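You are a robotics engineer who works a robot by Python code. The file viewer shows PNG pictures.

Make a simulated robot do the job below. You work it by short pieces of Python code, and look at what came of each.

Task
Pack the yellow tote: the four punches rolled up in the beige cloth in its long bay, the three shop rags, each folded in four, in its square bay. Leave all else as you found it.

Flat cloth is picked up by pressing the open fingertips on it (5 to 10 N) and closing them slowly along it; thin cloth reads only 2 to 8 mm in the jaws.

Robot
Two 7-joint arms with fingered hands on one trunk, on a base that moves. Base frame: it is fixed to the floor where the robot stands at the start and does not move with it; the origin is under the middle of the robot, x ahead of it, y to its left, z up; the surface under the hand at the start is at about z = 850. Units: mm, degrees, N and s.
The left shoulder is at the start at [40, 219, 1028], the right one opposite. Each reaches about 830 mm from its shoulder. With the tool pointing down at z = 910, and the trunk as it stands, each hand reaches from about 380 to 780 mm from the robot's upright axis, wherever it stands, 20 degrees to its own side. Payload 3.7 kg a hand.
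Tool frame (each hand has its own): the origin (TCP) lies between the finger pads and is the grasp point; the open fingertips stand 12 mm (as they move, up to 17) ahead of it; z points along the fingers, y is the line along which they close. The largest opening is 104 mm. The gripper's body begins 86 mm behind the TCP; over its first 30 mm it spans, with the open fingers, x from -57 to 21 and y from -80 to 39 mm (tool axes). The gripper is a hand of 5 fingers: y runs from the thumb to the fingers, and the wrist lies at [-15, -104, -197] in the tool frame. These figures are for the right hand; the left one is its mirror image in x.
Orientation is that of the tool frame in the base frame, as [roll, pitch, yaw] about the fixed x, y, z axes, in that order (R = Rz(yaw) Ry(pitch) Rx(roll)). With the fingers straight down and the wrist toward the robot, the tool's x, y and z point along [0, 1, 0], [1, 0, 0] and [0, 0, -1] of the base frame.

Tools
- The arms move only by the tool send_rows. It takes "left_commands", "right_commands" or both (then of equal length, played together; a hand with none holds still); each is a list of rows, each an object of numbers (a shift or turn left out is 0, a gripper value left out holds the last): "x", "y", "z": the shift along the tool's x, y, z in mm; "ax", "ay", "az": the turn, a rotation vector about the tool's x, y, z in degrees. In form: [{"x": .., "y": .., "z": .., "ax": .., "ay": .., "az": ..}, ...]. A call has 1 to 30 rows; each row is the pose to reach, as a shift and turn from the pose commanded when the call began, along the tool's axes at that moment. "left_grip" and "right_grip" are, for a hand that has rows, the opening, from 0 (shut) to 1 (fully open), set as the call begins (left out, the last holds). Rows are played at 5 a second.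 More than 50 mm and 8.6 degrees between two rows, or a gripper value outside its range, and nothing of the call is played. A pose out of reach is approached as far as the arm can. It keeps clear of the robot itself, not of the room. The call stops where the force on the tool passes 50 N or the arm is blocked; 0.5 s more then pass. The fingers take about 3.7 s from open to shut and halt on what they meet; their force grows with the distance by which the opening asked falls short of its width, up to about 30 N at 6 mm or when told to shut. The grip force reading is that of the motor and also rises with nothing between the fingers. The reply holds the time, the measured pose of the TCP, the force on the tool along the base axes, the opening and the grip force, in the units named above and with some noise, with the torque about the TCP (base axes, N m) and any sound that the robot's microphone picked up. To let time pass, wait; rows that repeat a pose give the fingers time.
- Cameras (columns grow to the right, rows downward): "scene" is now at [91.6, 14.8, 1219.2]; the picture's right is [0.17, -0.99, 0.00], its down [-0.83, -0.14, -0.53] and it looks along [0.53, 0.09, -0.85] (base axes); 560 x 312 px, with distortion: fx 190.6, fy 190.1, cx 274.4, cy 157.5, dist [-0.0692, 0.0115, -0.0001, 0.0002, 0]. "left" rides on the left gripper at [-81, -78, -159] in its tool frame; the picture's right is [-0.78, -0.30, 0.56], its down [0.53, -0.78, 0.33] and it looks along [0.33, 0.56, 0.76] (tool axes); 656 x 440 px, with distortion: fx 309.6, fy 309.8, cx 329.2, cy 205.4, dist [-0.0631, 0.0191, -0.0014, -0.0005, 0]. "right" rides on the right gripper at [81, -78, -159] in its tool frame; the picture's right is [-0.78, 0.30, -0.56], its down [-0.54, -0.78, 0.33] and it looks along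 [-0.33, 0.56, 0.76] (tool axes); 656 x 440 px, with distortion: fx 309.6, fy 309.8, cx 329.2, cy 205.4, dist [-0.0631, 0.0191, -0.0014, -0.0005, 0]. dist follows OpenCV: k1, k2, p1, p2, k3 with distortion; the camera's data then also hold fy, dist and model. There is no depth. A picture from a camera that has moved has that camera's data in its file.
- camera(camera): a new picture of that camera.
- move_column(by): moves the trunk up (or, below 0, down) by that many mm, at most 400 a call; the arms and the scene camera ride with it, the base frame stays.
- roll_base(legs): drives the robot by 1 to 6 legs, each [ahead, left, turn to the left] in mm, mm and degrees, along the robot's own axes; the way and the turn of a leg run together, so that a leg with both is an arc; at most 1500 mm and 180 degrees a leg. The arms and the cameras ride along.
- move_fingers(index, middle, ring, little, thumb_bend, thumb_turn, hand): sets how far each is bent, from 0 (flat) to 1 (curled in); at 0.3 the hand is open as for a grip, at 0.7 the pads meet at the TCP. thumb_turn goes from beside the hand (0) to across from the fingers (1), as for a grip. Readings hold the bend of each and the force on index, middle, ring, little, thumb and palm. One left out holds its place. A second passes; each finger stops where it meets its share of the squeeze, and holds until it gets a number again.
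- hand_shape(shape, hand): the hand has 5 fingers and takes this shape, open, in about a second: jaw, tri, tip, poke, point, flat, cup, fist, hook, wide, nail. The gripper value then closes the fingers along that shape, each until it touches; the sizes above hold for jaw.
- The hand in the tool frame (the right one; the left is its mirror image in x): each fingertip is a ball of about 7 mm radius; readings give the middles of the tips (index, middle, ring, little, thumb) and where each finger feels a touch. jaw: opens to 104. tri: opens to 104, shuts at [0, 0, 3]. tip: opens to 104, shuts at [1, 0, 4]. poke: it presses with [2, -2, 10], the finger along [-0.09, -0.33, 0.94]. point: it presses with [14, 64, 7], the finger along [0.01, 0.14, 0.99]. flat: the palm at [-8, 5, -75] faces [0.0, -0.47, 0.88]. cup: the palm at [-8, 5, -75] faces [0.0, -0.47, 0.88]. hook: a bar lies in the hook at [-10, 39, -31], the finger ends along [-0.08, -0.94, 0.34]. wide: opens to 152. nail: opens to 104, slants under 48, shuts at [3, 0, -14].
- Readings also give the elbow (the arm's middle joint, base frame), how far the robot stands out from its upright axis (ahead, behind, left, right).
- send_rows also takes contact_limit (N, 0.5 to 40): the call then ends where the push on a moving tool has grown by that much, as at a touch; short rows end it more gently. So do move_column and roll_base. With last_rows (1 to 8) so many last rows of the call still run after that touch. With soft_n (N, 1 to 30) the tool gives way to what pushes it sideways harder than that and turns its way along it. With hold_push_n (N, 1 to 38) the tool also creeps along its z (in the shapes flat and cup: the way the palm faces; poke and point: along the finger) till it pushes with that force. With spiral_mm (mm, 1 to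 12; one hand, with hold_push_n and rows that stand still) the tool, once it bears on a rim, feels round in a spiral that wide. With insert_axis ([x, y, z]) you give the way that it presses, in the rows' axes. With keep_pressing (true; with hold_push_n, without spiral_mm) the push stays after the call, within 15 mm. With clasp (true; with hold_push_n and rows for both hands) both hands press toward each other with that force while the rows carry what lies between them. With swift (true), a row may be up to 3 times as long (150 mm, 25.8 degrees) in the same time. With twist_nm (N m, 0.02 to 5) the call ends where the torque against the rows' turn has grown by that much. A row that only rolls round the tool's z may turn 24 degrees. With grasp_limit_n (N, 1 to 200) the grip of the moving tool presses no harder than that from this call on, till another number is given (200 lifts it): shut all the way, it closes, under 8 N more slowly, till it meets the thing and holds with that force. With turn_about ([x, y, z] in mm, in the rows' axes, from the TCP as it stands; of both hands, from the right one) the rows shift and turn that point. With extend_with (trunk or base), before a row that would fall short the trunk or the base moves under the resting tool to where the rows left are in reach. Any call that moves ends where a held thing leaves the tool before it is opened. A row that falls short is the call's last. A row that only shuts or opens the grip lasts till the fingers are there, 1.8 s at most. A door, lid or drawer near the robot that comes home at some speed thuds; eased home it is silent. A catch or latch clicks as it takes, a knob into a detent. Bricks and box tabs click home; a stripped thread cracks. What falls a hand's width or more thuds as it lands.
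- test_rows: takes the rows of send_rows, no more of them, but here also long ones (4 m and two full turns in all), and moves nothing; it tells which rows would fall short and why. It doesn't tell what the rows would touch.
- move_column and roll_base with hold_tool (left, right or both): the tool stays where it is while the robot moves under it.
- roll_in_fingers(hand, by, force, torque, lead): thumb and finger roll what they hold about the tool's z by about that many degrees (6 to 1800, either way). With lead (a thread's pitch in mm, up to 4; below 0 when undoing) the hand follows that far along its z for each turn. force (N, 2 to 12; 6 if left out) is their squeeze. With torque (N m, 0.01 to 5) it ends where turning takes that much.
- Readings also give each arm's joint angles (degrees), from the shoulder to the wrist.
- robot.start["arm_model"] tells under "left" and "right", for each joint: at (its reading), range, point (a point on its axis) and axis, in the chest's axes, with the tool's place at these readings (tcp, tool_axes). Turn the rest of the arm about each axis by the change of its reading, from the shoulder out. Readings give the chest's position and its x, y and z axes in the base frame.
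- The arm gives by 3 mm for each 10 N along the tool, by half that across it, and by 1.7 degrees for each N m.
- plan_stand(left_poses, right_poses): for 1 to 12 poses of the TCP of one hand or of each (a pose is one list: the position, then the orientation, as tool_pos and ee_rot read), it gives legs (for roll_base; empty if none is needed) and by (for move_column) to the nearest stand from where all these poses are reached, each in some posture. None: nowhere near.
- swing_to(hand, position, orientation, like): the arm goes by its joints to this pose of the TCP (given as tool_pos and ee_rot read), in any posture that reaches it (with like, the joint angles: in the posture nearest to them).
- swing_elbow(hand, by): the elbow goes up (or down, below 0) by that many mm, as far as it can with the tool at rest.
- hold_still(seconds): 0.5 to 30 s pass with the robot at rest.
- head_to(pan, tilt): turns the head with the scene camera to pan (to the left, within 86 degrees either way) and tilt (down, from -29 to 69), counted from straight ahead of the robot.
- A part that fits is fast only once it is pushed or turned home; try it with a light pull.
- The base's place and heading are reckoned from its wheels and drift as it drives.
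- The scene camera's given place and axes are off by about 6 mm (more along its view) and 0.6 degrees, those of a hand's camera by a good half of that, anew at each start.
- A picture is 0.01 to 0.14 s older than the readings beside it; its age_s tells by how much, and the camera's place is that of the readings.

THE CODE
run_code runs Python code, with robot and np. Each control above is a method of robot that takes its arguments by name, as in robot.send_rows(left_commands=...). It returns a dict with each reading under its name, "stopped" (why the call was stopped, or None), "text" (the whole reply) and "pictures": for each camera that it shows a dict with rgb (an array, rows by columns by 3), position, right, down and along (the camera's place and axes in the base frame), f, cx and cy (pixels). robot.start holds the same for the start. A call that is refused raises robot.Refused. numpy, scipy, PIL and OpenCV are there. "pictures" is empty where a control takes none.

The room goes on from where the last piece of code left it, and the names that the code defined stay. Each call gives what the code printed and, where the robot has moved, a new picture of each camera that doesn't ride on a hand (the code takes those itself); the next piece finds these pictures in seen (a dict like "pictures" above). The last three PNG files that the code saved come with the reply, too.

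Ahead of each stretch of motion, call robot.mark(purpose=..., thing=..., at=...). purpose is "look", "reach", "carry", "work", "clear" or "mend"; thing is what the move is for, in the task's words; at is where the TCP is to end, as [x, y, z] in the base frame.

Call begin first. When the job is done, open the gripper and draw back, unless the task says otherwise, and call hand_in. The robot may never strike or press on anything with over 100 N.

Request:
begin()

```text
The code runs in /workdir/runs/start0.
t: 0.0
left_tool_pos: [283.0, 428.3, 994.8]
left_ee_rot: [-180.0, -0.1, 89.6]
left_contact_force: [0.0, 0.0, 0.0]
left_moment: [0.0, 0.0, 0.0]
left_opening: 103.6
left_grip_force: 0.0
left_shape: jaw
left_bend: [0.3, 0.3, 0.3, 0.3, 0.3, 0.97]
left_finger forces: [0.0, 0.0, 0.0, 0.0, 0.0, 0.1]
left_fingertips: [[-6.8, 58.2, 2.4], [11.7, 58.6, 4.5], [28.8, 60.4, -0.1], [43.6, 56.6, -19.4], [0.4, -59.9, 2.3]]
left_joint angles: [-49.7, 74.7, 98.1, 126.8, 96.1, -99.5, 21.5]
left_elbow: [-10.7, 529.9, 988.0]
right_tool_pos: [424.3, 43.5, 1043.6]
right_ee_rot: [-179.7, 0.3, 89.7]
right_contact_force: [0.0, 0.0, 0.0]
right_moment: [0.0, 0.0, 0.0]
right_opening: 103.6
right_grip_force: 0.0
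right_shape: jaw
right_bend: [0.3, 0.3, 0.3, 0.3, 0.3, 0.97]
right_finger forces: [0.0, 0.1, 0.0, 0.1, 0.0, 0.0]
right_fingertips: [[6.3, 57.9, 3.0], [-10.7, 59.2, 3.7], [-27.6, 58.4, -0.1], [-43.3, 56.5, -19.7], [0.0, -59.3, 2.4]]
right_joint angles: [118.2, 10.8, -79.5, 98.0, -97.2, 100.1, -94.1]
right_elbow: [316.0, -259.0, 1180.0]
trunk travel left (down, up): [-265.0, 207.0]
robot x, y, heading: [-2.3, -0.1, 0.0]
stands out: [500.0, 410.0, 600.0, 310.0]
chest position: [0.3, 2.3, 1026.9]
chest axes: [[1.0, 0.0, -0.0002], [0.0, 1.0, -0.0021], [0.0002, 0.0021, 1.0]]
head pan, tilt: [9.8, 57.8]
at 0 s; pictures: scene
```

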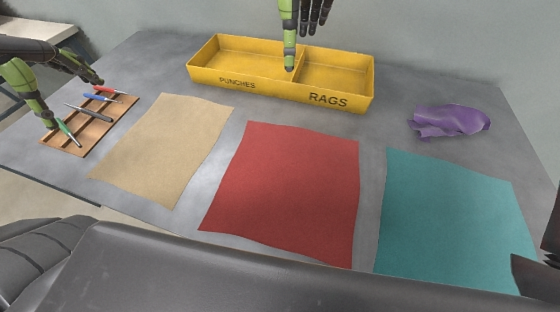

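```python
import numpy as np, cv2
from PIL import Image
print(robot.start.keys())
print(robot.start['arm_model'])
for k,v in robot.start['pictures'].items():
    print(k,{a:b for a,b in v.items() if a!='rgb'})
def save(pic,name,s=2):
    im=Image.fromarray(pic['rgb']); im=im.resize((im.width*s,im.height*s),Image.LANCZOS); im.save(name)
P0=robot.start['pictures']['scene']
save(P0,'s.png',3)
r=robot.camera(camera='left'); print(r['text']); PL0=r['pictures']['left']; save(PL0,'l.png')
r=robot.camera(camera='right'); PR0=r['pictures']['right']; save(PR0,'r.png')
print({a:b for a,b in PR0.items() if a!='rgb'})
```

```text
dict_keys(['stopped', 'text', 't', 'left_tool_pos', 'left_ee_rot', 'left_contact_force', 'left_moment', 'left_opening', 'left_grip_force', 'left_shape', 'left_bend', 'left_finger forces', 'left_fingertips', 'left_joint angles', 'left_elbow', 'right_tool_pos', 'right_ee_rot', 'right_contact_force', 'right_moment', 'right_opening', 'right_grip_force', 'right_shape', 'right_bend', 'right_finger forces', 'right_fingertips', 'right_joint angles', 'right_elbow', 'trunk travel left (down, up)', 'robot x, y, heading', 'stands out', 'chest position', 'chest axes', 'head pan, tilt', 'pictures', 'arm_model'])
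{'left': {'at': [-49.73, 74.71, 98.08, 126.75, 96.14, -99.47, 21.52], 'range': [[-66.0, 170.0], [-23.0, 147.0], [-147.0, 147.0], [2.0, 144.0], [-164.0, 164.0], [-115.0, 115.0], [-172.0, 172.0]], 'point': [[39.8, 148.4, 0.9], [39.8, 217.0, 1.1], [20.6, 308.8, -15.0], [-11.3, 528.2, -37.9], [52.3, 512.2, 32.0], [177.9, 438.6, 167.8], [211.1, 438.6, 123.9]], 'axis': [[0.0, -1.0, -0.0021], [0.6466, 0.0016, -0.7628], [0.2011, -0.965, 0.1684], [0.7436, 0.0385, -0.6675], [-0.6312, 0.3695, -0.6819], [-0.2986, -0.9272, -0.226], [-0.6022, -0.0006, 0.7984]], 'slides': [False, False, False, False, False, False, False], 'tcp': [282.4, 424.0, -29.5], 'tool_axes': [[0.0062, 1.0, 0.0055], [1.0, -0.0062, 0.0004], [0.0005, 0.0055, -1.0]]}, 'right': {'at': [118.17, 10.8, -79.54, 97.98, -97.19, 100.13, -94.1], 'range': [[-66.0, 170.0], [-23.0, 147.0], [-147.0, 147.0], [2.0, 144.0], [-164.0, 164.0], [-115.0, 115.0], [-172.0, 172.0]], 'point': [[39.8, -152.8, 0.3], [39.8, -221.3, 0.1], [122.2, -239.3, 44.2], [315.9, -261.8, 152.1], [329.2, -170.8, 179.1], [320.4, 24.8, 215.4], [353.2, 24.6, 171.3]], 'axis': [[0.0, -1.0, -0.0021], [0.4723, 0.0019, -0.8814], [0.8658, -0.1884, 0.4635], [-0.4944, -0.1801, 0.8504], [-0.0442, 0.9823, 0.1823], [-0.7994, 0.0747, -0.5962], [0.5977, -0.0034, -0.8017]], 'slides': [False, False, False, False, False, False, False], 'tcp': [423.8, 39.1, 17.6], 'tool_axes': [[0.0046, 1.0, -0.0009], [1.0, -0.0046, -0.0052], [-0.0052, -0.0008, -1.0]]}}
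scene {'position': array([  91.6,   14.8, 1219.2]), 'right': array([ 0.1695, -0.9855,  0.0021]), 'down': array([-0.8338, -0.1445, -0.5329]), 'along': array([ 0.5255,  0.0886, -0.8462]), 'f': 190.6, 'cx': 274.4, 'cy': 157.5, 'fy': 190.1, 'dist': array([-0.0692,  0.0115, -0.0001,  0.0002,  0.    ]), 'model': 'radial', 'age_s': 0.05}
right {'position': array([ 347.5,  126.7, 1202.7]), 'right': array([ 0.2953, -0.7752,  0.5584]), 'down': array([-0.7813, -0.5323, -0.3258]), 'along': array([ 0.5497, -0.34  , -0.7629]), 'f': 309.6, 'cx': 329.2, 'cy': 205.4, 'fy': 309.8, 'dist': array([-0.0631,  0.0191, -0.0014, -0.0005,  0.    ]), 'model': 'radial', 'age_s': 0.035}
left {'position': array([ 204.7,  347. , 1152.8]), 'right': array([-0.3012, -0.7729, -0.5585]), 'down': array([-0.7733,  0.5406, -0.3312]), 'along': array([ 0.5579,  0.3321, -0.7606]), 'f': 309.6, 'cx': 329.2, 'cy': 205.4, 'fy': 309.8, 'dist': array([-0.0631,  0.0191, -0.0014, -0.0005,  0.    ]), 'model': 'radial', 'age_s': 0.027}
taken
{'position': array([ 347.5,  126.7, 1202.7]), 'right': array([ 0.2953, -0.7752,  0.5584]), 'down': array([-0.7813, -0.5323, -0.3258]), 'along': array([ 0.5497, -0.34  , -0.7629]), 'f': 309.6, 'cx': 329.2, 'cy': 205.4, 'fy': 309.8, 'dist': array([-0.0631,  0.0191, -0.0014, -0.0005,  0.    ]), 'model': 'radial', 'age_s': 0.035}
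at 0 s; pictures: s.png, l.png, r.png
```

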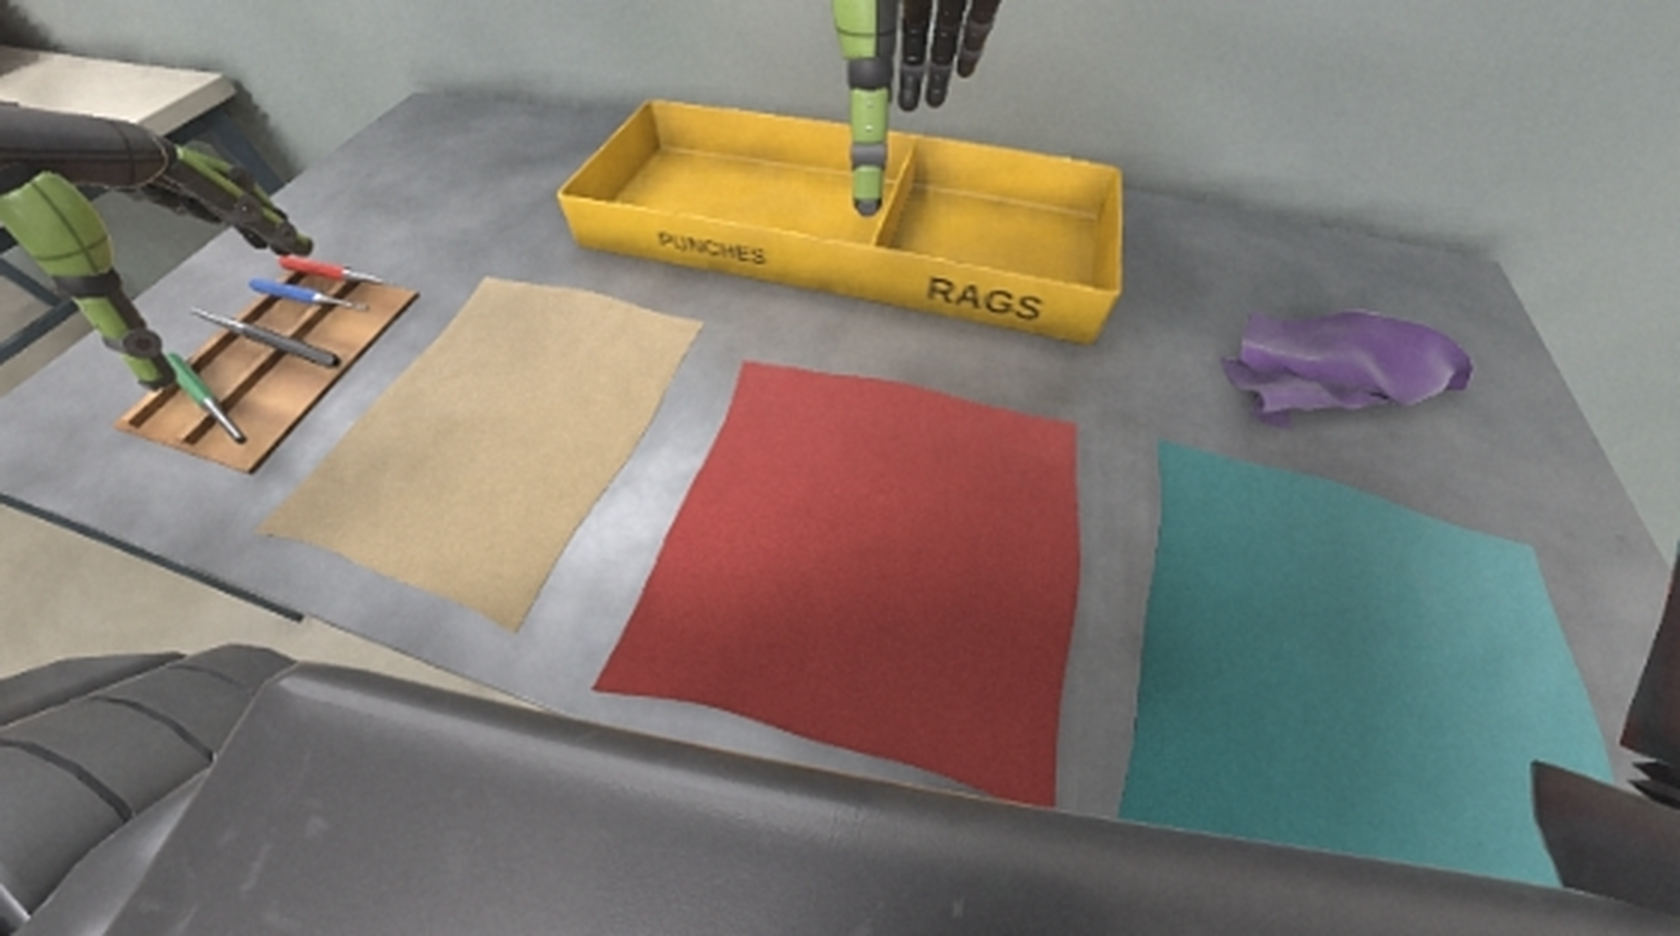

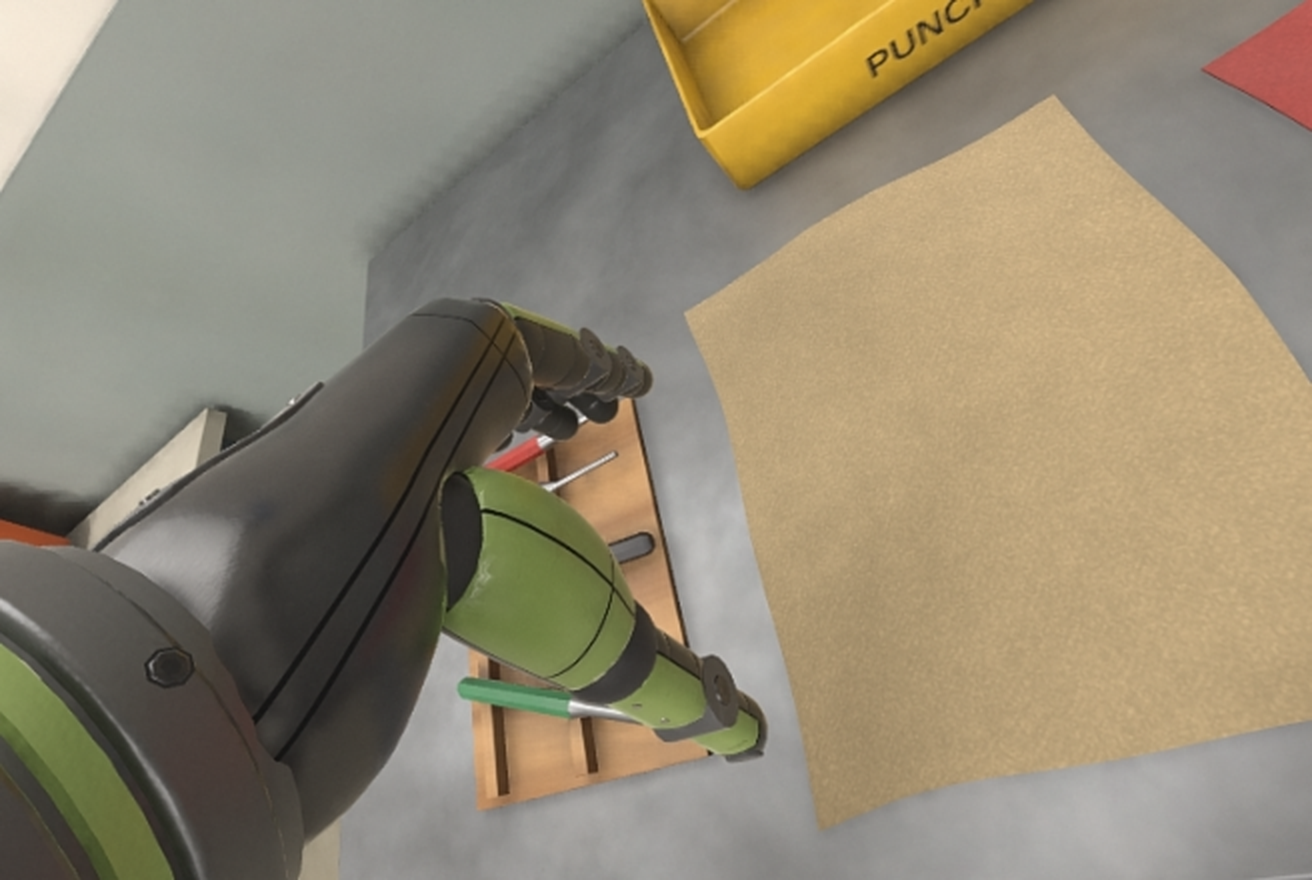

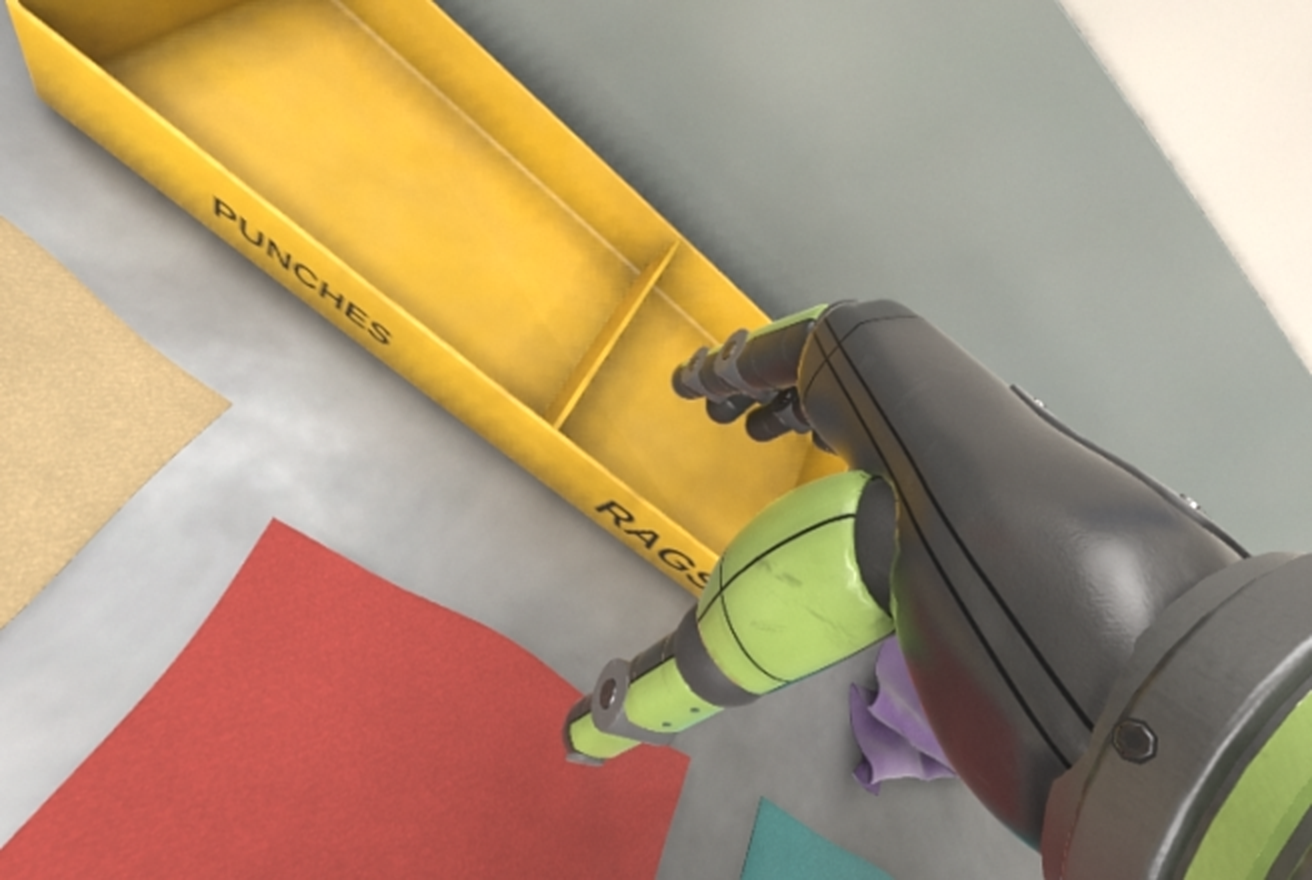

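```python
from scipy.spatial.transform import Rotation as Rot
from PIL import ImageDraw
def K(p): return np.array([[p['f'],0,p['cx']],[0,p.get('fy',p['f']),p['cy']],[0,0,1.]])
def RM(p): return np.array([p['right'],p['down'],p['along']])
def ray(p,u,v):
    x=cv2.undistortPointsIter(np.array([[[u,v]]],float),K(p),np.array(p['dist'],float),None,None,(3,50,1e-9))[0,0]
    d=RM(p).T@np.array([x[0],x[1],1.]); return d/np.linalg.norm(d)
def bp(p,u,v,z=850,s=1):
    u=(u+.5)/s-.5; v=(v+.5)/s-.5
    d=ray(p,u,v); o=np.array(p['position']); return o+d*(z-o[2])/d[2]
def proj(p,X):
    X=np.asarray(X,float).reshape(-1,3); c=(X-p['position'])@RM(p).T
    x=c[:,0]/c[:,2]; y=c[:,1]/c[:,2]; k1,k2,p1,p2,k3=p['dist']; r2=x*x+y*y
    f=1+k1*r2+k2*r2*r2+k3*r2**3
    xd=x*f+2*p1*x*y+p2*(r2+2*x*x); yd=y*f+p1*(r2+2*y*y)+2*p2*x*y
    uv=np.stack([p['f']*xd+p['cx'],p.get('fy',p['f'])*yd+p['cy']],1)
    uv[(c[:,2]<=1)|(r2>4.5)]=-1000
    return uv
def tri(obs):
    A=np.zeros((3,3)); b=np.zeros(3); L=[]
    for p,u,v,s in obs:
        d=ray(p,(u+.5)/s-.5,(v+.5)/s-.5); o=np.array(p['position']); M=np.eye(3)-np.outer(d,d); A+=M; b+=M@o; L.append((M,o))
    X=np.linalg.solve(A,b); return X.round(1),[round(float(np.linalg.norm(M@(X-o))),1) for M,o in L]
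def top(p,name=None,xr=(100,800),yr=(-650,700),z=850,s=1.2,grid=50,pts=()):
    W=int((yr[1]-yr[0])*s); H=int((xr[1]-xr[0])*s)
    yy,xx=np.meshgrid(yr[1]-np.arange(W)/s,xr[1]-np.arange(H)/s)
    uv=proj(p,np.stack([xx,yy,np.full_like(xx,z)],-1)).reshape(H,W,2).astype(np.float32)
    im=cv2.remap(p['rgb'],uv[...,0],uv[...,1],cv2.INTER_CUBIC)
    if name is None: return im
    I=Image.fromarray(im); D=ImageDraw.Draw(I,'RGBA')
    for x in range(int(np.ceil(xr[0]/grid))*grid,int(xr[1])+1,grid):
        D.line([(0,(xr[1]-x)*s),(W,(xr[1]-x)*s)],fill=(255,255,255,60)); D.text((2,(xr[1]-x)*s),str(x),fill=(255,255,0,255))
    for y in range(int(np.ceil(yr[0]/grid))*grid,int(yr[1])+1,grid):
        D.line([((yr[1]-y)*s,0),((yr[1]-y)*s,H)],fill=(255,255,255,60)); D.text(((yr[1]-y)*s+2,2),str(y),fill=(255,255,0,255))
    for q in pts:
        u=(yr[1]-q[1])*s; v=(xr[1]-q[0])*s; D.ellipse([u-3,v-3,u+3,v+3],outline=(0,255,255,255))
    I.save(name); return im
top(P0,'t0.png'); top(PL0,'t1.png'); top(PR0,'t2.png')
print('beige FR',tri([(P0,702,323,3),(PL0,1054,96,2),(PR0,231,404,2)]))
print('beige FL',tri([(P0,486,277,3),(PL0,685,314,2)]))
print('beige NL',tri([(P0,258,533,3),(PL0,820,828,2)]))
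print('red FL',tri([(P0,744,361,3),(PL0,1202,69,2),(PR0,274,518,2)]))
print('red FR',tri([(P0,1076,424,3),(PR0,689,757,2)]))
print('teal FL',tri([(P0,1160,438,3),(PR0,762,797,2)]))
print('tote top NL',tri([(P0,558,192,3),(PL0,700,135,2)]))
print('tote div near',tri([(P0,877,244,3),(PR0,556,427,2)]))
print('tote div far',tri([(P0,915,138,3),(PR0,679,240,2)]))
```

```text
beige FR (array([457.4, 194. , 846.1]), [7.6, 6.0, 2.1])
beige FL (array([496.6, 438.6, 840.8]), [5.8, 5.8])
beige NL (array([192.6, 480.8, 842.4]), [4.8, 4.8])
red FL (array([418. , 144.9, 845. ]), [8.1, 6.3, 2.5])
red FR (array([ 394. , -134.5,  857. ]), [4.4, 4.4])
teal FL (array([ 388.9, -198.9,  859.5]), [5.3, 5.3])
tote top NL (array([559.8, 360.9, 901. ]), [6.7, 6.7])
tote div near (array([510.5,  46.4, 916. ]), [6.1, 6.1])
tote div far (array([690.8,  27.2, 917.8]), [5.1, 5.1])
at 0 s; pictures: t0.png, t1.png, t2.png
```

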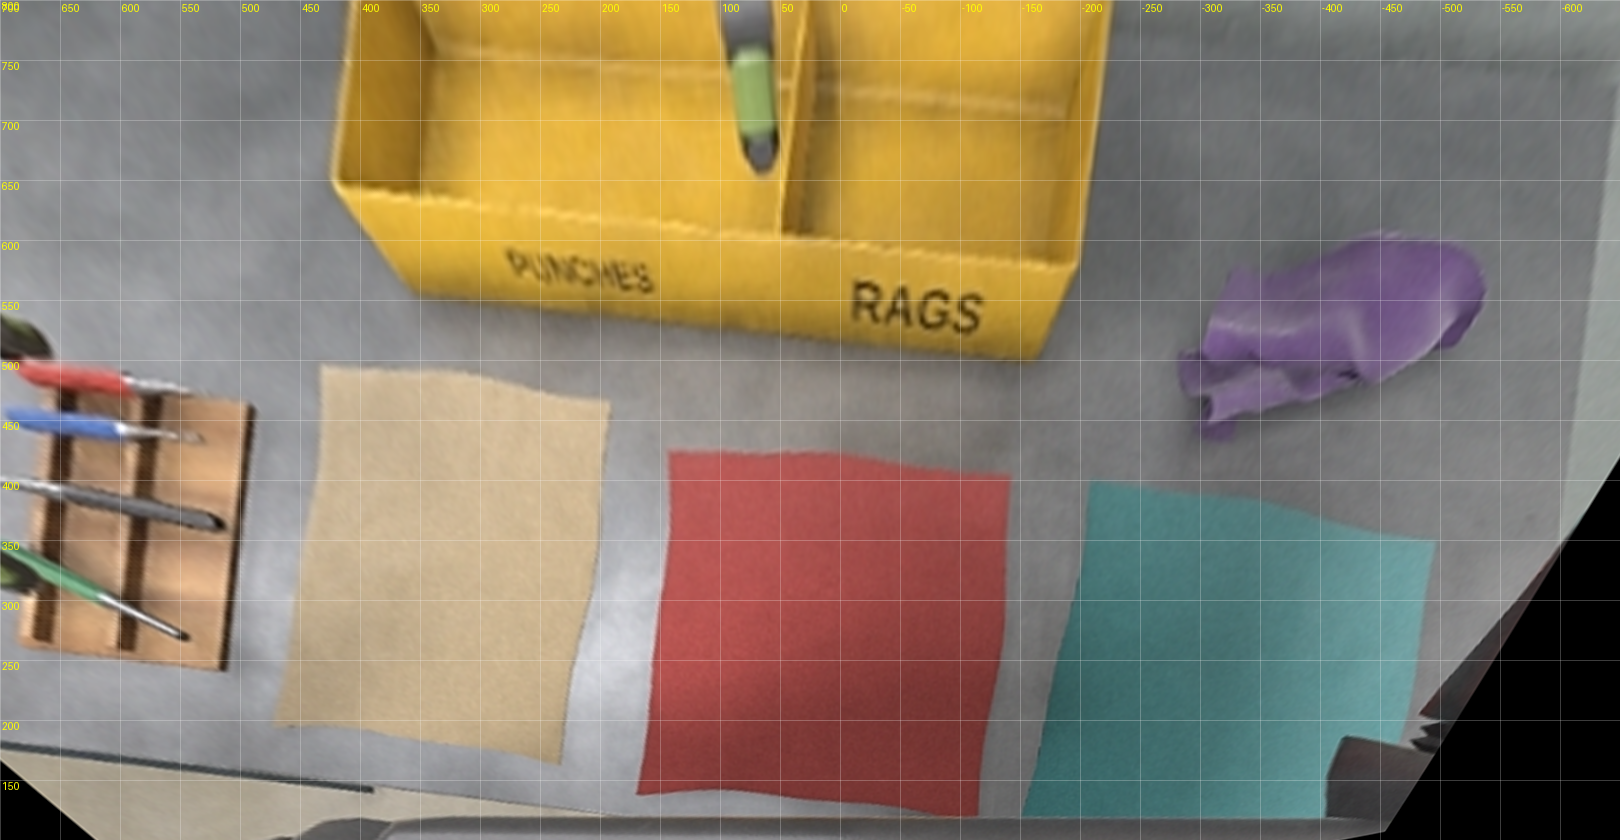

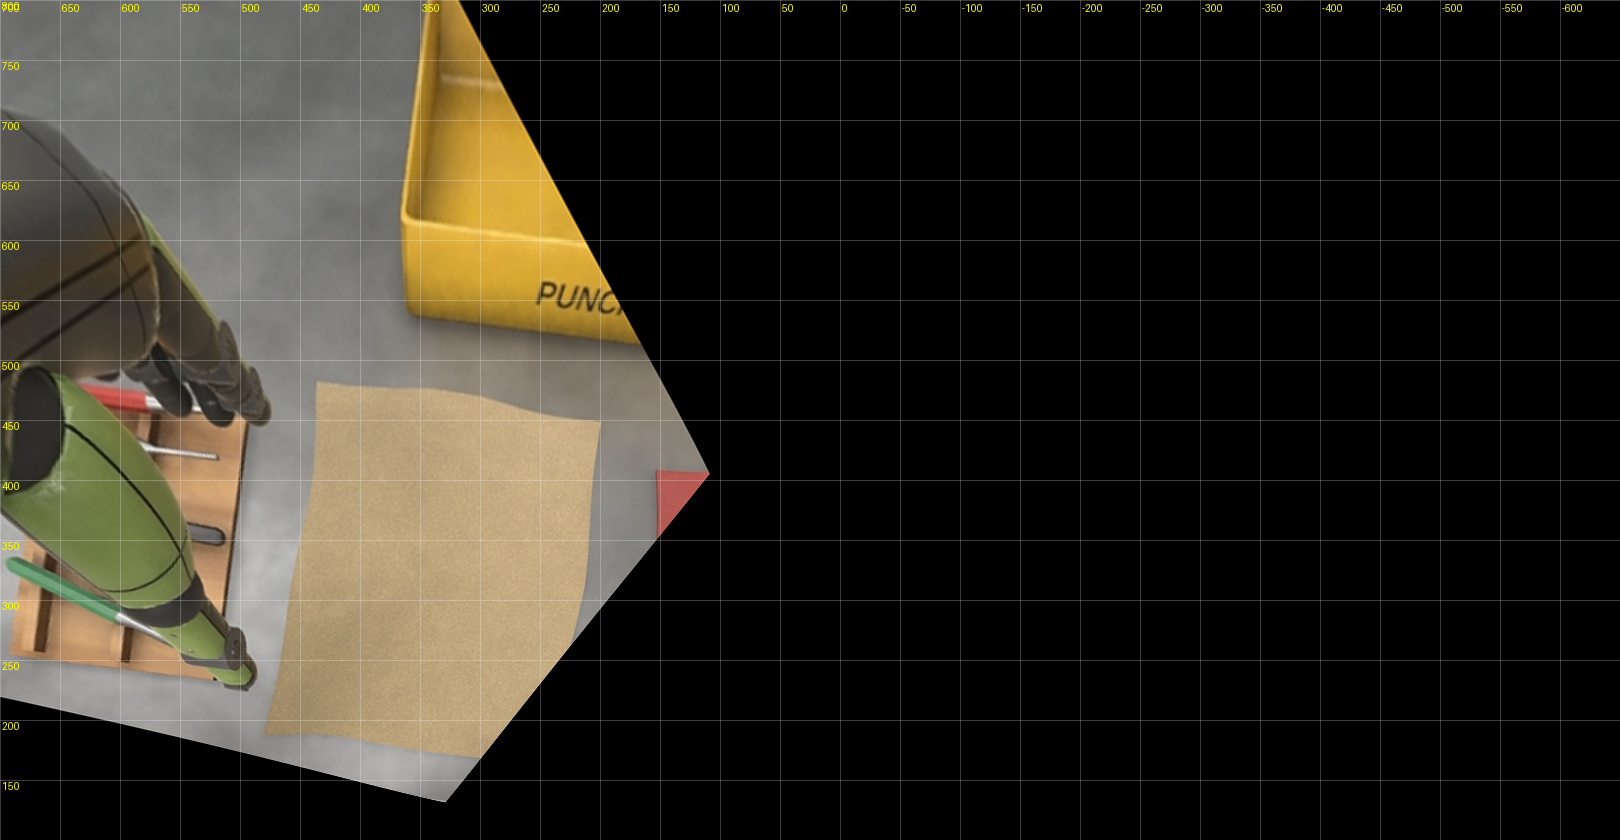

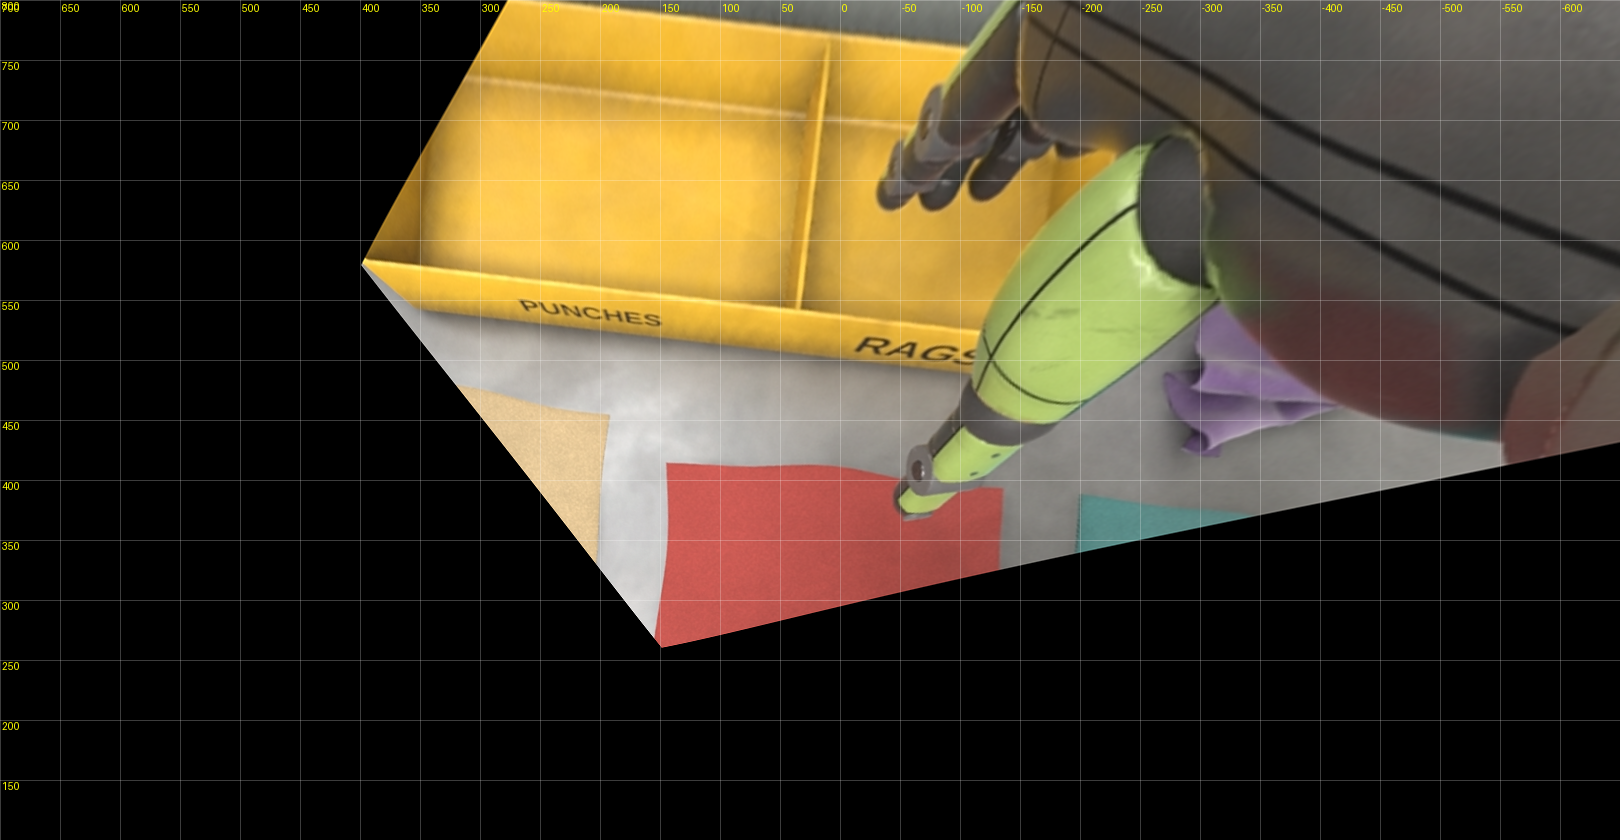

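```python
from scipy.optimize import least_squares
AM=robot.start['arm_model']
def fk(h,q,full=False):
    m=AM[h]; R=np.eye(3); t=np.zeros(3); pts=[];axs=[]
    for i in range(7):
        a=np.array(m['axis'][i]); a=a/np.linalg.norm(a); p=np.array(m['point'][i])
        pts.append(R@p+t); axs.append(R@a)
        Ri=Rot.from_rotvec(a*np.radians(q[i]-m['at'][i])).as_matrix()
        t=R@(p-Ri@p)+t; R=R@Ri
    P=R@np.array(m['tcp'])+t; T=R@np.array(m['tool_axes']).T
    return (P,T,np.array(pts),np.array(axs)) if full else (P,T)
def ik(h,P,T,q0,w=0.02,n=60):
    m=AM[h]; lo,hi=np.array(m['range']).T; lo=lo+3; hi=hi-3
    q=np.clip(np.array(q0,float),lo,hi)
    for it in range(n):
        p,R,pts,axs=fk(h,q,True)
        e=np.r_[P-p,200*Rot.from_matrix(T@R.T).as_rotvec()]
        if np.linalg.norm(e)<0.5: break
        J=np.r_[np.cross(axs,p-pts).T,200*axs.T]
        free=np.ones(7,bool)
        for k in range(3):
            Jf=J*free
            dq=np.degrees(Jf.T@np.linalg.solve(Jf@Jf.T+100*np.eye(6),e))
            bad=((q<=lo+1e-6)&(dq<0))|((q>=hi-1e-6)&(dq>0))
            if not bad.any(): break
            free&=~bad
        dq*=min(1,15/max(1e-9,np.abs(dq).max()))
        q=np.clip(q+dq,lo,hi)
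    return q,np.linalg.norm(e)
def E(r,p,y): return Rot.from_euler('xyz',[r,p,y],degrees=True).as_matrix()
def Rz(a): return Rot.from_euler('z',a,degrees=True).as_matrix()
def Ry(a): return Rot.from_euler('y',a,degrees=True).as_matrix()
def Rx(a): return Rot.from_euler('x',a,degrees=True).as_matrix()
DOWN=np.array([[0,1,0],[1,0,0],[0,0,-1.]]).T
def ori(yaw=0,tilt=0,side=0):
    "yaw: heading of thumb->fingers; tilt>0: fingers point forward (along heading); side: roll about heading"
    return Rz(yaw)@Ry(-tilt)@Rx(side)@DOWN
for h in AM:
    P,T,pts,axs=fk(h,AM[h]['at'],True); print(h,np.linalg.norm(pts[3]-pts[1]),np.linalg.norm(pts[5]-pts[3]), T.T@(pts[5]-P), T.T@(pts[6]-P),T.T@axs[6])
for up in (0,120,200):
  for yaw in (0,-45,-90):
    print('up',up,'yaw',yaw)
    for x in (200,250,300,350,400,500,600,700,750,800):
        row=''
        for y in (600,500,400,300,200,100,0,-100,-200):
            best=min((ik('left',np.array([x,y,862-1027-up]),ori(yaw),q0,n=40) for q0 in ([0,60,60,110,90,-90,30],[60,50,70,100,90,-90,60])),key=lambda a:a[1])
            row+=' o' if best[1]<2 else ' .'
        print(x,row)
```

```text
left 317.7698066210823 293.49155013390083 [  15.03725 -104.5116  -197.27195] [  15.00164  -71.32916 -153.35535] [ 5.75574744e-05 -6.01850511e-01 -7.98669355e-01]
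right 317.7663607117657 293.541649515022 [ -14.95366 -104.36278 -197.25088] [ -14.96309  -71.33254 -153.32128] [7.09507187e-05 6.01890577e-01 7.98602770e-01]
up 0 yaw 0
200  o o . . . . . . .
250  o o . . . . . o .
300  o o o . . . o o .
350  o o o . . . o o o
400  o o o o o o o o o
500  o o o o o o o o o
600  o o o o o o o o .
700  . . o o o o o . .
750  . . . . o . . . .
800  . . . . . . . . .
up 0 yaw -45
200  o o o . . . . o o
250  o o o . . . . o o
300  o o o o . . . o o
350  o o o o o o o o o
400  o o o o o o o o o
500  o o o o o o o o o
600  . . o o o o o o o
700  . . . . o o o . .
750  . . . . . . . . .
800  . . . . . . . . .
up 0 yaw -90
200  . o o o . . . o o
250  . o o o o . o o o
300  o o o o o o o o o
350  o o o o o o o o o
400  . o o o o o o o o
500  . o o o o o o o o
600  . . . o o o o o .
700  . . . . . . . . .
750  . . . . . . . . .
800  . . . . . . . . .
up 120 yaw 0
200  o o . . . . . o .
250  o o o . . . o o .
300  o o o . . . o o .
350  o o o o . o o o o
400  o o o o o o o o o
500  o o o o o o o o o
600  o o o o o o o o .
700  . . o o o o o . .
750  . . . . o . . . .
800  . . . . . . . . .
up 120 yaw -45
200  o o o . . . . o o
250  o o o o . . . o o
300  o o o o . . o o o
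350  o o o o o o o o o
400  o o o o o o o o o
500  . o o o o o o o o
600  . . o o o o o o .
700  . . . . o o . . .
750  . . . . . . . . .
800  . . . . . . . . .
up 120 yaw -90
200  o o o o . . . o o
250  o o o o o o o o o
300  o o o o o o o o o
350  o o o o o o o o o
400  . o o o o o o o o
500  . . o o o o o o o
600  . . . o o o o . .
700  . . . . . . . . .
750  . . . . . . . . .
800  . . . . . . . . .
up 200 yaw 0
200  o o o . . . o o .
250  o o o . . . o o o
300  o o o o . o o o o
350  o o o o o o o o o
400  o o o o o o o o o
500  o o o o o o o o o
600  . o o o o o o o .
700  . . o o o o . . .
750  . . . . . . . . .
800  . . . . . . . . .
up 200 yaw -45
200  o o o o . . . o o
250  o o o o . . o o o
300  o o o o o o o o o
350  o o o o o o o o o
400  o o o o o o o o o
500  . o o o o o o o o
600  . . o o o o o o .
700  . . . . . . . . .
750  . . . . . . . . .
800  . . . . . . . . .
up 200 yaw -90
200  o o o o o o o o o
250  o o o o o o o o o
300  o o o o o o o o o
350  o o o o o o o o o
400  . o o o o o o o o
500  . . o o o o o o o
600  . . . . o o o . .
700  . . . . . . . . .
750  . . . . . . . . .
800  . . . . . . . . .
at 0 s; pictures: none, as the robot has not moved
```

```python
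def crop(p,box,name,s=8):
    im=Image.fromarray(p['rgb']).crop(box); im.resize((im.width*s,im.height*s),Image.BICUBIC).save(name)
crop(P0,(30,70,160,170),'a.png',10); crop(P0,(395,90,505,150),'b.png',12); crop(PL0,(210,180,400,420),'c.png',5)
```

```text
at 0 s; pictures: a.png, b.png, c.png
```

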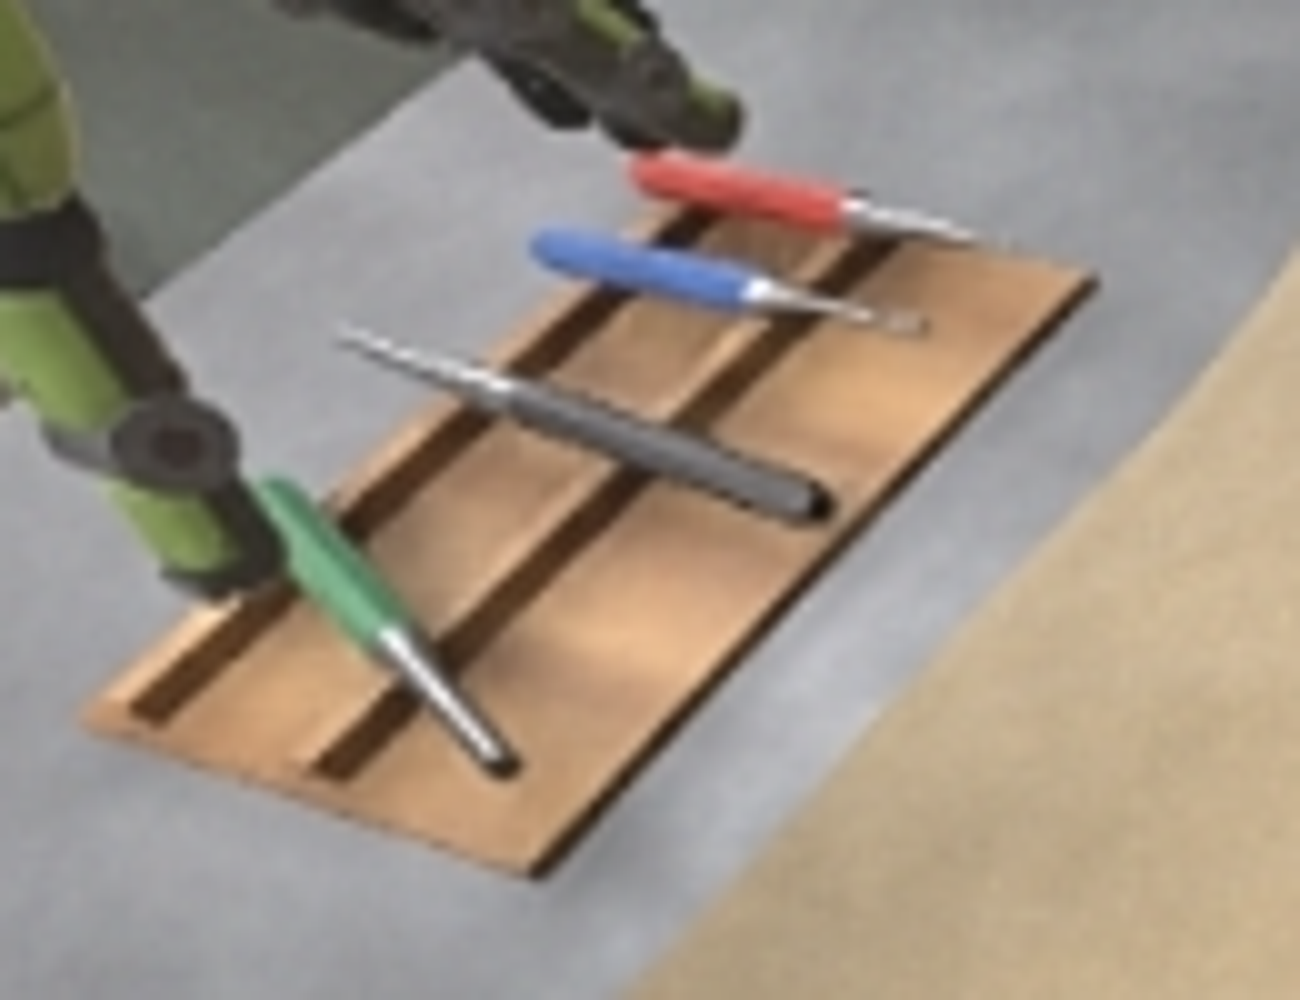

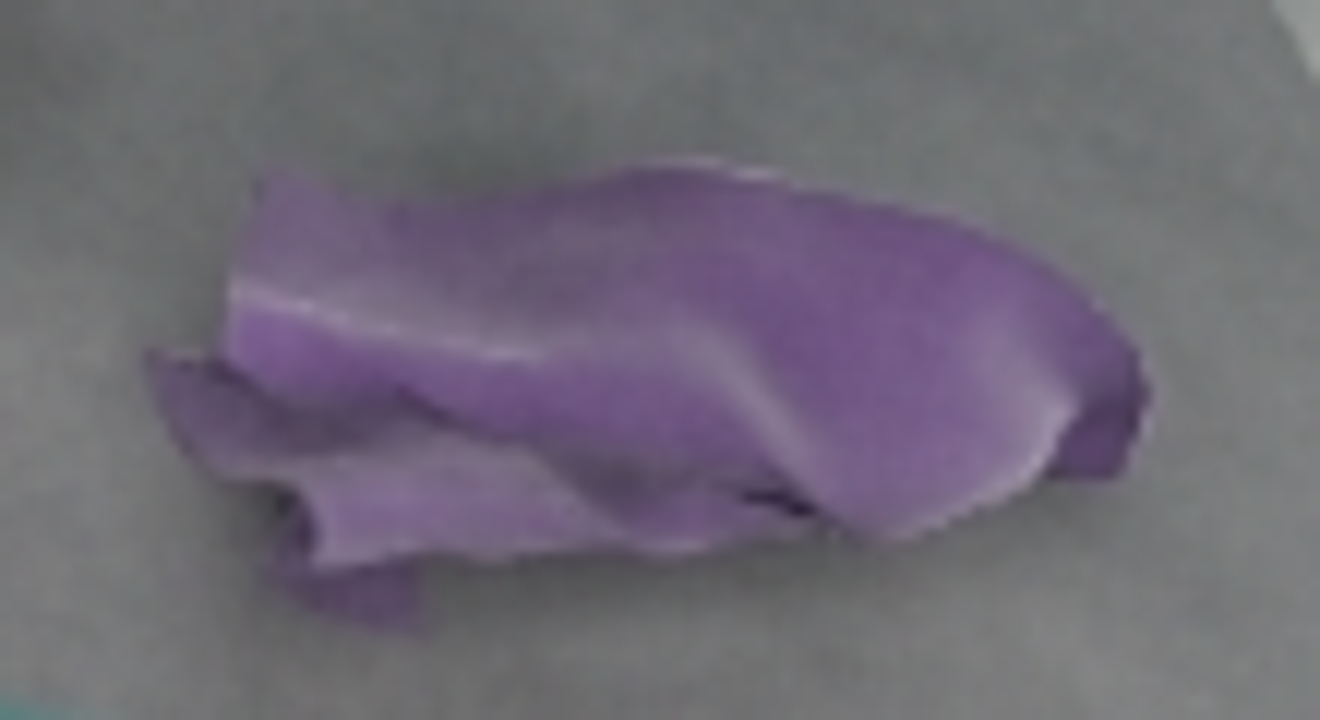

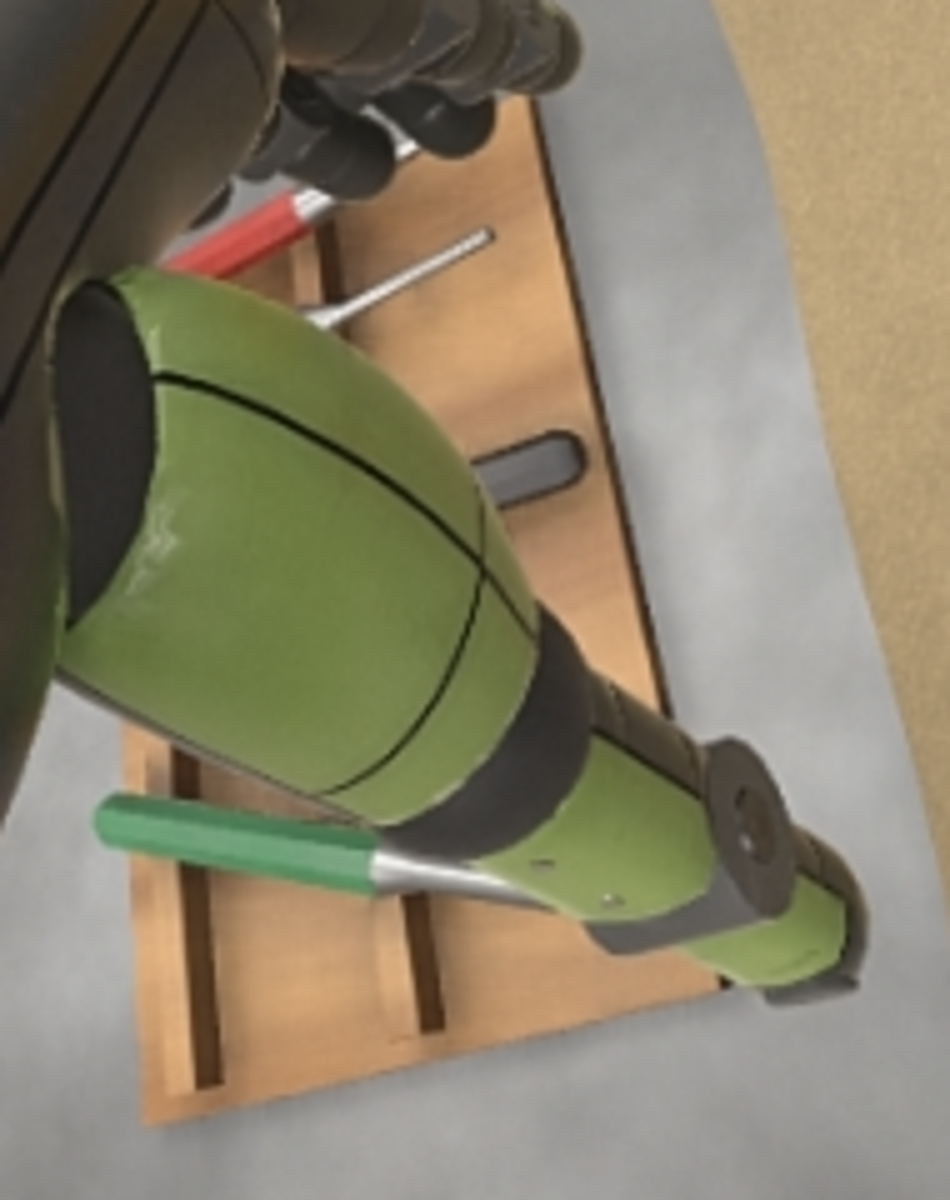

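```python
S=robot.start
def toolR(st,h): return E(*st[h+'_ee_rot'])
def tips(st,h): return np.array(st[h+'_tool_pos'])+np.array(st[h+'_fingertips'])@toolR(st,h).T
def corr(p,c):
    "c: rotvec(deg) and shift in the camera's own axes"
    q=dict(p); M=RM(p); U,_,Vt=np.linalg.svd(M); M=U@Vt
    M2=Rot.from_rotvec(np.radians(c[:3])).as_matrix()@M
    q['right'],q['down'],q['along']=M2; q['position']=np.array(p['position'])+M.T@np.array(c[3:6]); return q
un=lambda u,v,s:np.array([(u+.5)/s-.5,(v+.5)/s-.5])
ptsT=[[(0,702,323,3),(1,1054,96,2),(2,231,404,2)],[(0,486,277,3),(1,685,314,2)],[(0,258,533,3),(1,820,828,2)],[(0,744,361,3),(1,1202,69,2),(2,274,518,2)],[(0,1076,424,3),(2,689,757,2)],[(0,1160,438,3),(2,762,797,2)]]
ptsF=[[(0,558,192,3),(1,700,135,2)],[(0,877,244,3),(2,556,427,2)],[(0,915,138,3),(2,679,240,2)],[(0,115,428,3),(1,477,811,2)]]
cams=[P0,PL0,PR0]
def res(x):
    cs=[corr(c,x[6*i:6*i+6]) for i,c in enumerate(cams)]; r=[]
    r+=list(x[:3]/0.5)+list(x[3:6]/5)+list(x[6:9]/0.4)+list(x[9:12]/3.5)+list(x[12:15]/0.4)+list(x[15:18]/3.5)
    z=x[18]; r.append((z-852)/4); k=19
    for o in ptsT:
        X=[x[k],x[k+1],z]; k+=2
        for c,u,v,s in o: r+=list((proj(cs[c],X)[0]-un(u,v,s))/0.6)
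    for o in ptsF:
        X=x[k:k+3]; k+=3
        for c,u,v,s in o: r+=list((proj(cs[c],X)[0]-un(u,v,s))/0.8)
    return np.array(r)
x0=np.r_[np.zeros(18),852]
for o in ptsT: x0=np.r_[x0,tri([(cams[c],u,v,s) for c,u,v,s in o])[0][:2]]
for o in ptsF: x0=np.r_[x0,tri([(cams[c],u,v,s) for c,u,v,s in o])[0]]
sol=least_squares(res,x0); x=sol.x; print(sol.cost, x[:18].reshape(3,6).round(2), x[18], x[19:31].reshape(-1,2).round(0), x[31:].reshape(-1,3).round(0))
CAL={'scene':x[:6].copy(),'left':x[6:12].copy(),'right':x[12:18].copy()}
P0c,PL0c,PR0c=[corr(c,x[6*i:6*i+6]) for i,c in enumerate(cams)]
print(proj(P0c,tips(S,'right'))*3+1, proj(P0c,tips(S,'left'))*3+1)
sc=lambda u,v:(30+(u+.5)/10-.5,70+(v+.5)/10-.5); lc=lambda u,v:(210+(u+.5)/5-.5,180+(v+.5)/5-.5)
for n,a,b in [('green butt',(265,490),(100,818)),('green neck',(385,640),(375,872)),('dark butt',(825,503),(583,457)),('blue tip',(925,325),(492,236)),('red neck',(843,210),(300,210))]:
    print(n,tri([(P0c,*sc(*a),1),(PL0c,*lc(*b),1)]))
for n,u,v in [('NL',558,192),('FL',650,100),('FR',1122,168),('NR',1118,293),('divN',877,244),('divF',915,138)]: print('tote',n,bp(P0c,u,v,915,3).round(0))
for n,u,v in [('bench FL',415,93),('bench FR',1497,262),('front',0,493),('front',302,617),('front',560,712)]: print(n,bp(P0c,u,v,850,3).round(0))
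```

```text
6.763556441398812 [[ 0.62  0.48 -0.41 -3.25  1.88  1.83]
 [-0.24 -0.06  0.36 -0.03 -2.73 -2.08]
 [-0.06  0.13 -0.07 -0.11 -0.31 -1.11]] 849.1954452597085 [[ 454.  195.]
 [ 486.  434.]
 [ 191.  477.]
 [ 415.  146.]
 [ 393. -133.]
 [ 388. -200.]] [[548. 358. 907.]
 [514.  50. 904.]
 [703.  28. 903.]
 [257. 692. 848.]]
[[880.79511814  97.47554324]
 [907.3950576   99.72059251]
 [934.62679679  96.20885405]
 [965.11990038  65.85206174]
 [866.65001152 200.3545234 ]] [[297.10451703 251.53122985]
 [277.86637577 251.82593678]
 [254.38136998 242.76860473]
 [208.87583005 220.02636742]
 [155.27038154 383.96375016]]
green butt (array([326.1, 667.8, 869.8]), [0.4, 0.4])
green neck (array([281.2, 577.8, 876.4]), [0.5, 0.5])
dark butt (array([349.1, 504.7, 862. ]), [1.6, 1.6])
blue tip (array([407.7, 504.6, 871.6]), [1.0, 1.0])
red neck (array([446.4, 556.1, 876. ]), [0.1, 0.1])
tote NL [538. 350. 915.]
tote FL [721. 324. 915.]
tote FR [ 663. -175.  915.]
tote NR [ 475. -149.  915.]
tote divN [502.  46. 915.]
tote divF [680.  28. 915.]
bench FL [854. 752. 850.]
bench FR [ 695. -613.  850.]
front [181. 733. 850.]
front [138. 396. 850.]
front [116. 190. 850.]
at 0 s; pictures: none, as the robot has not moved
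```

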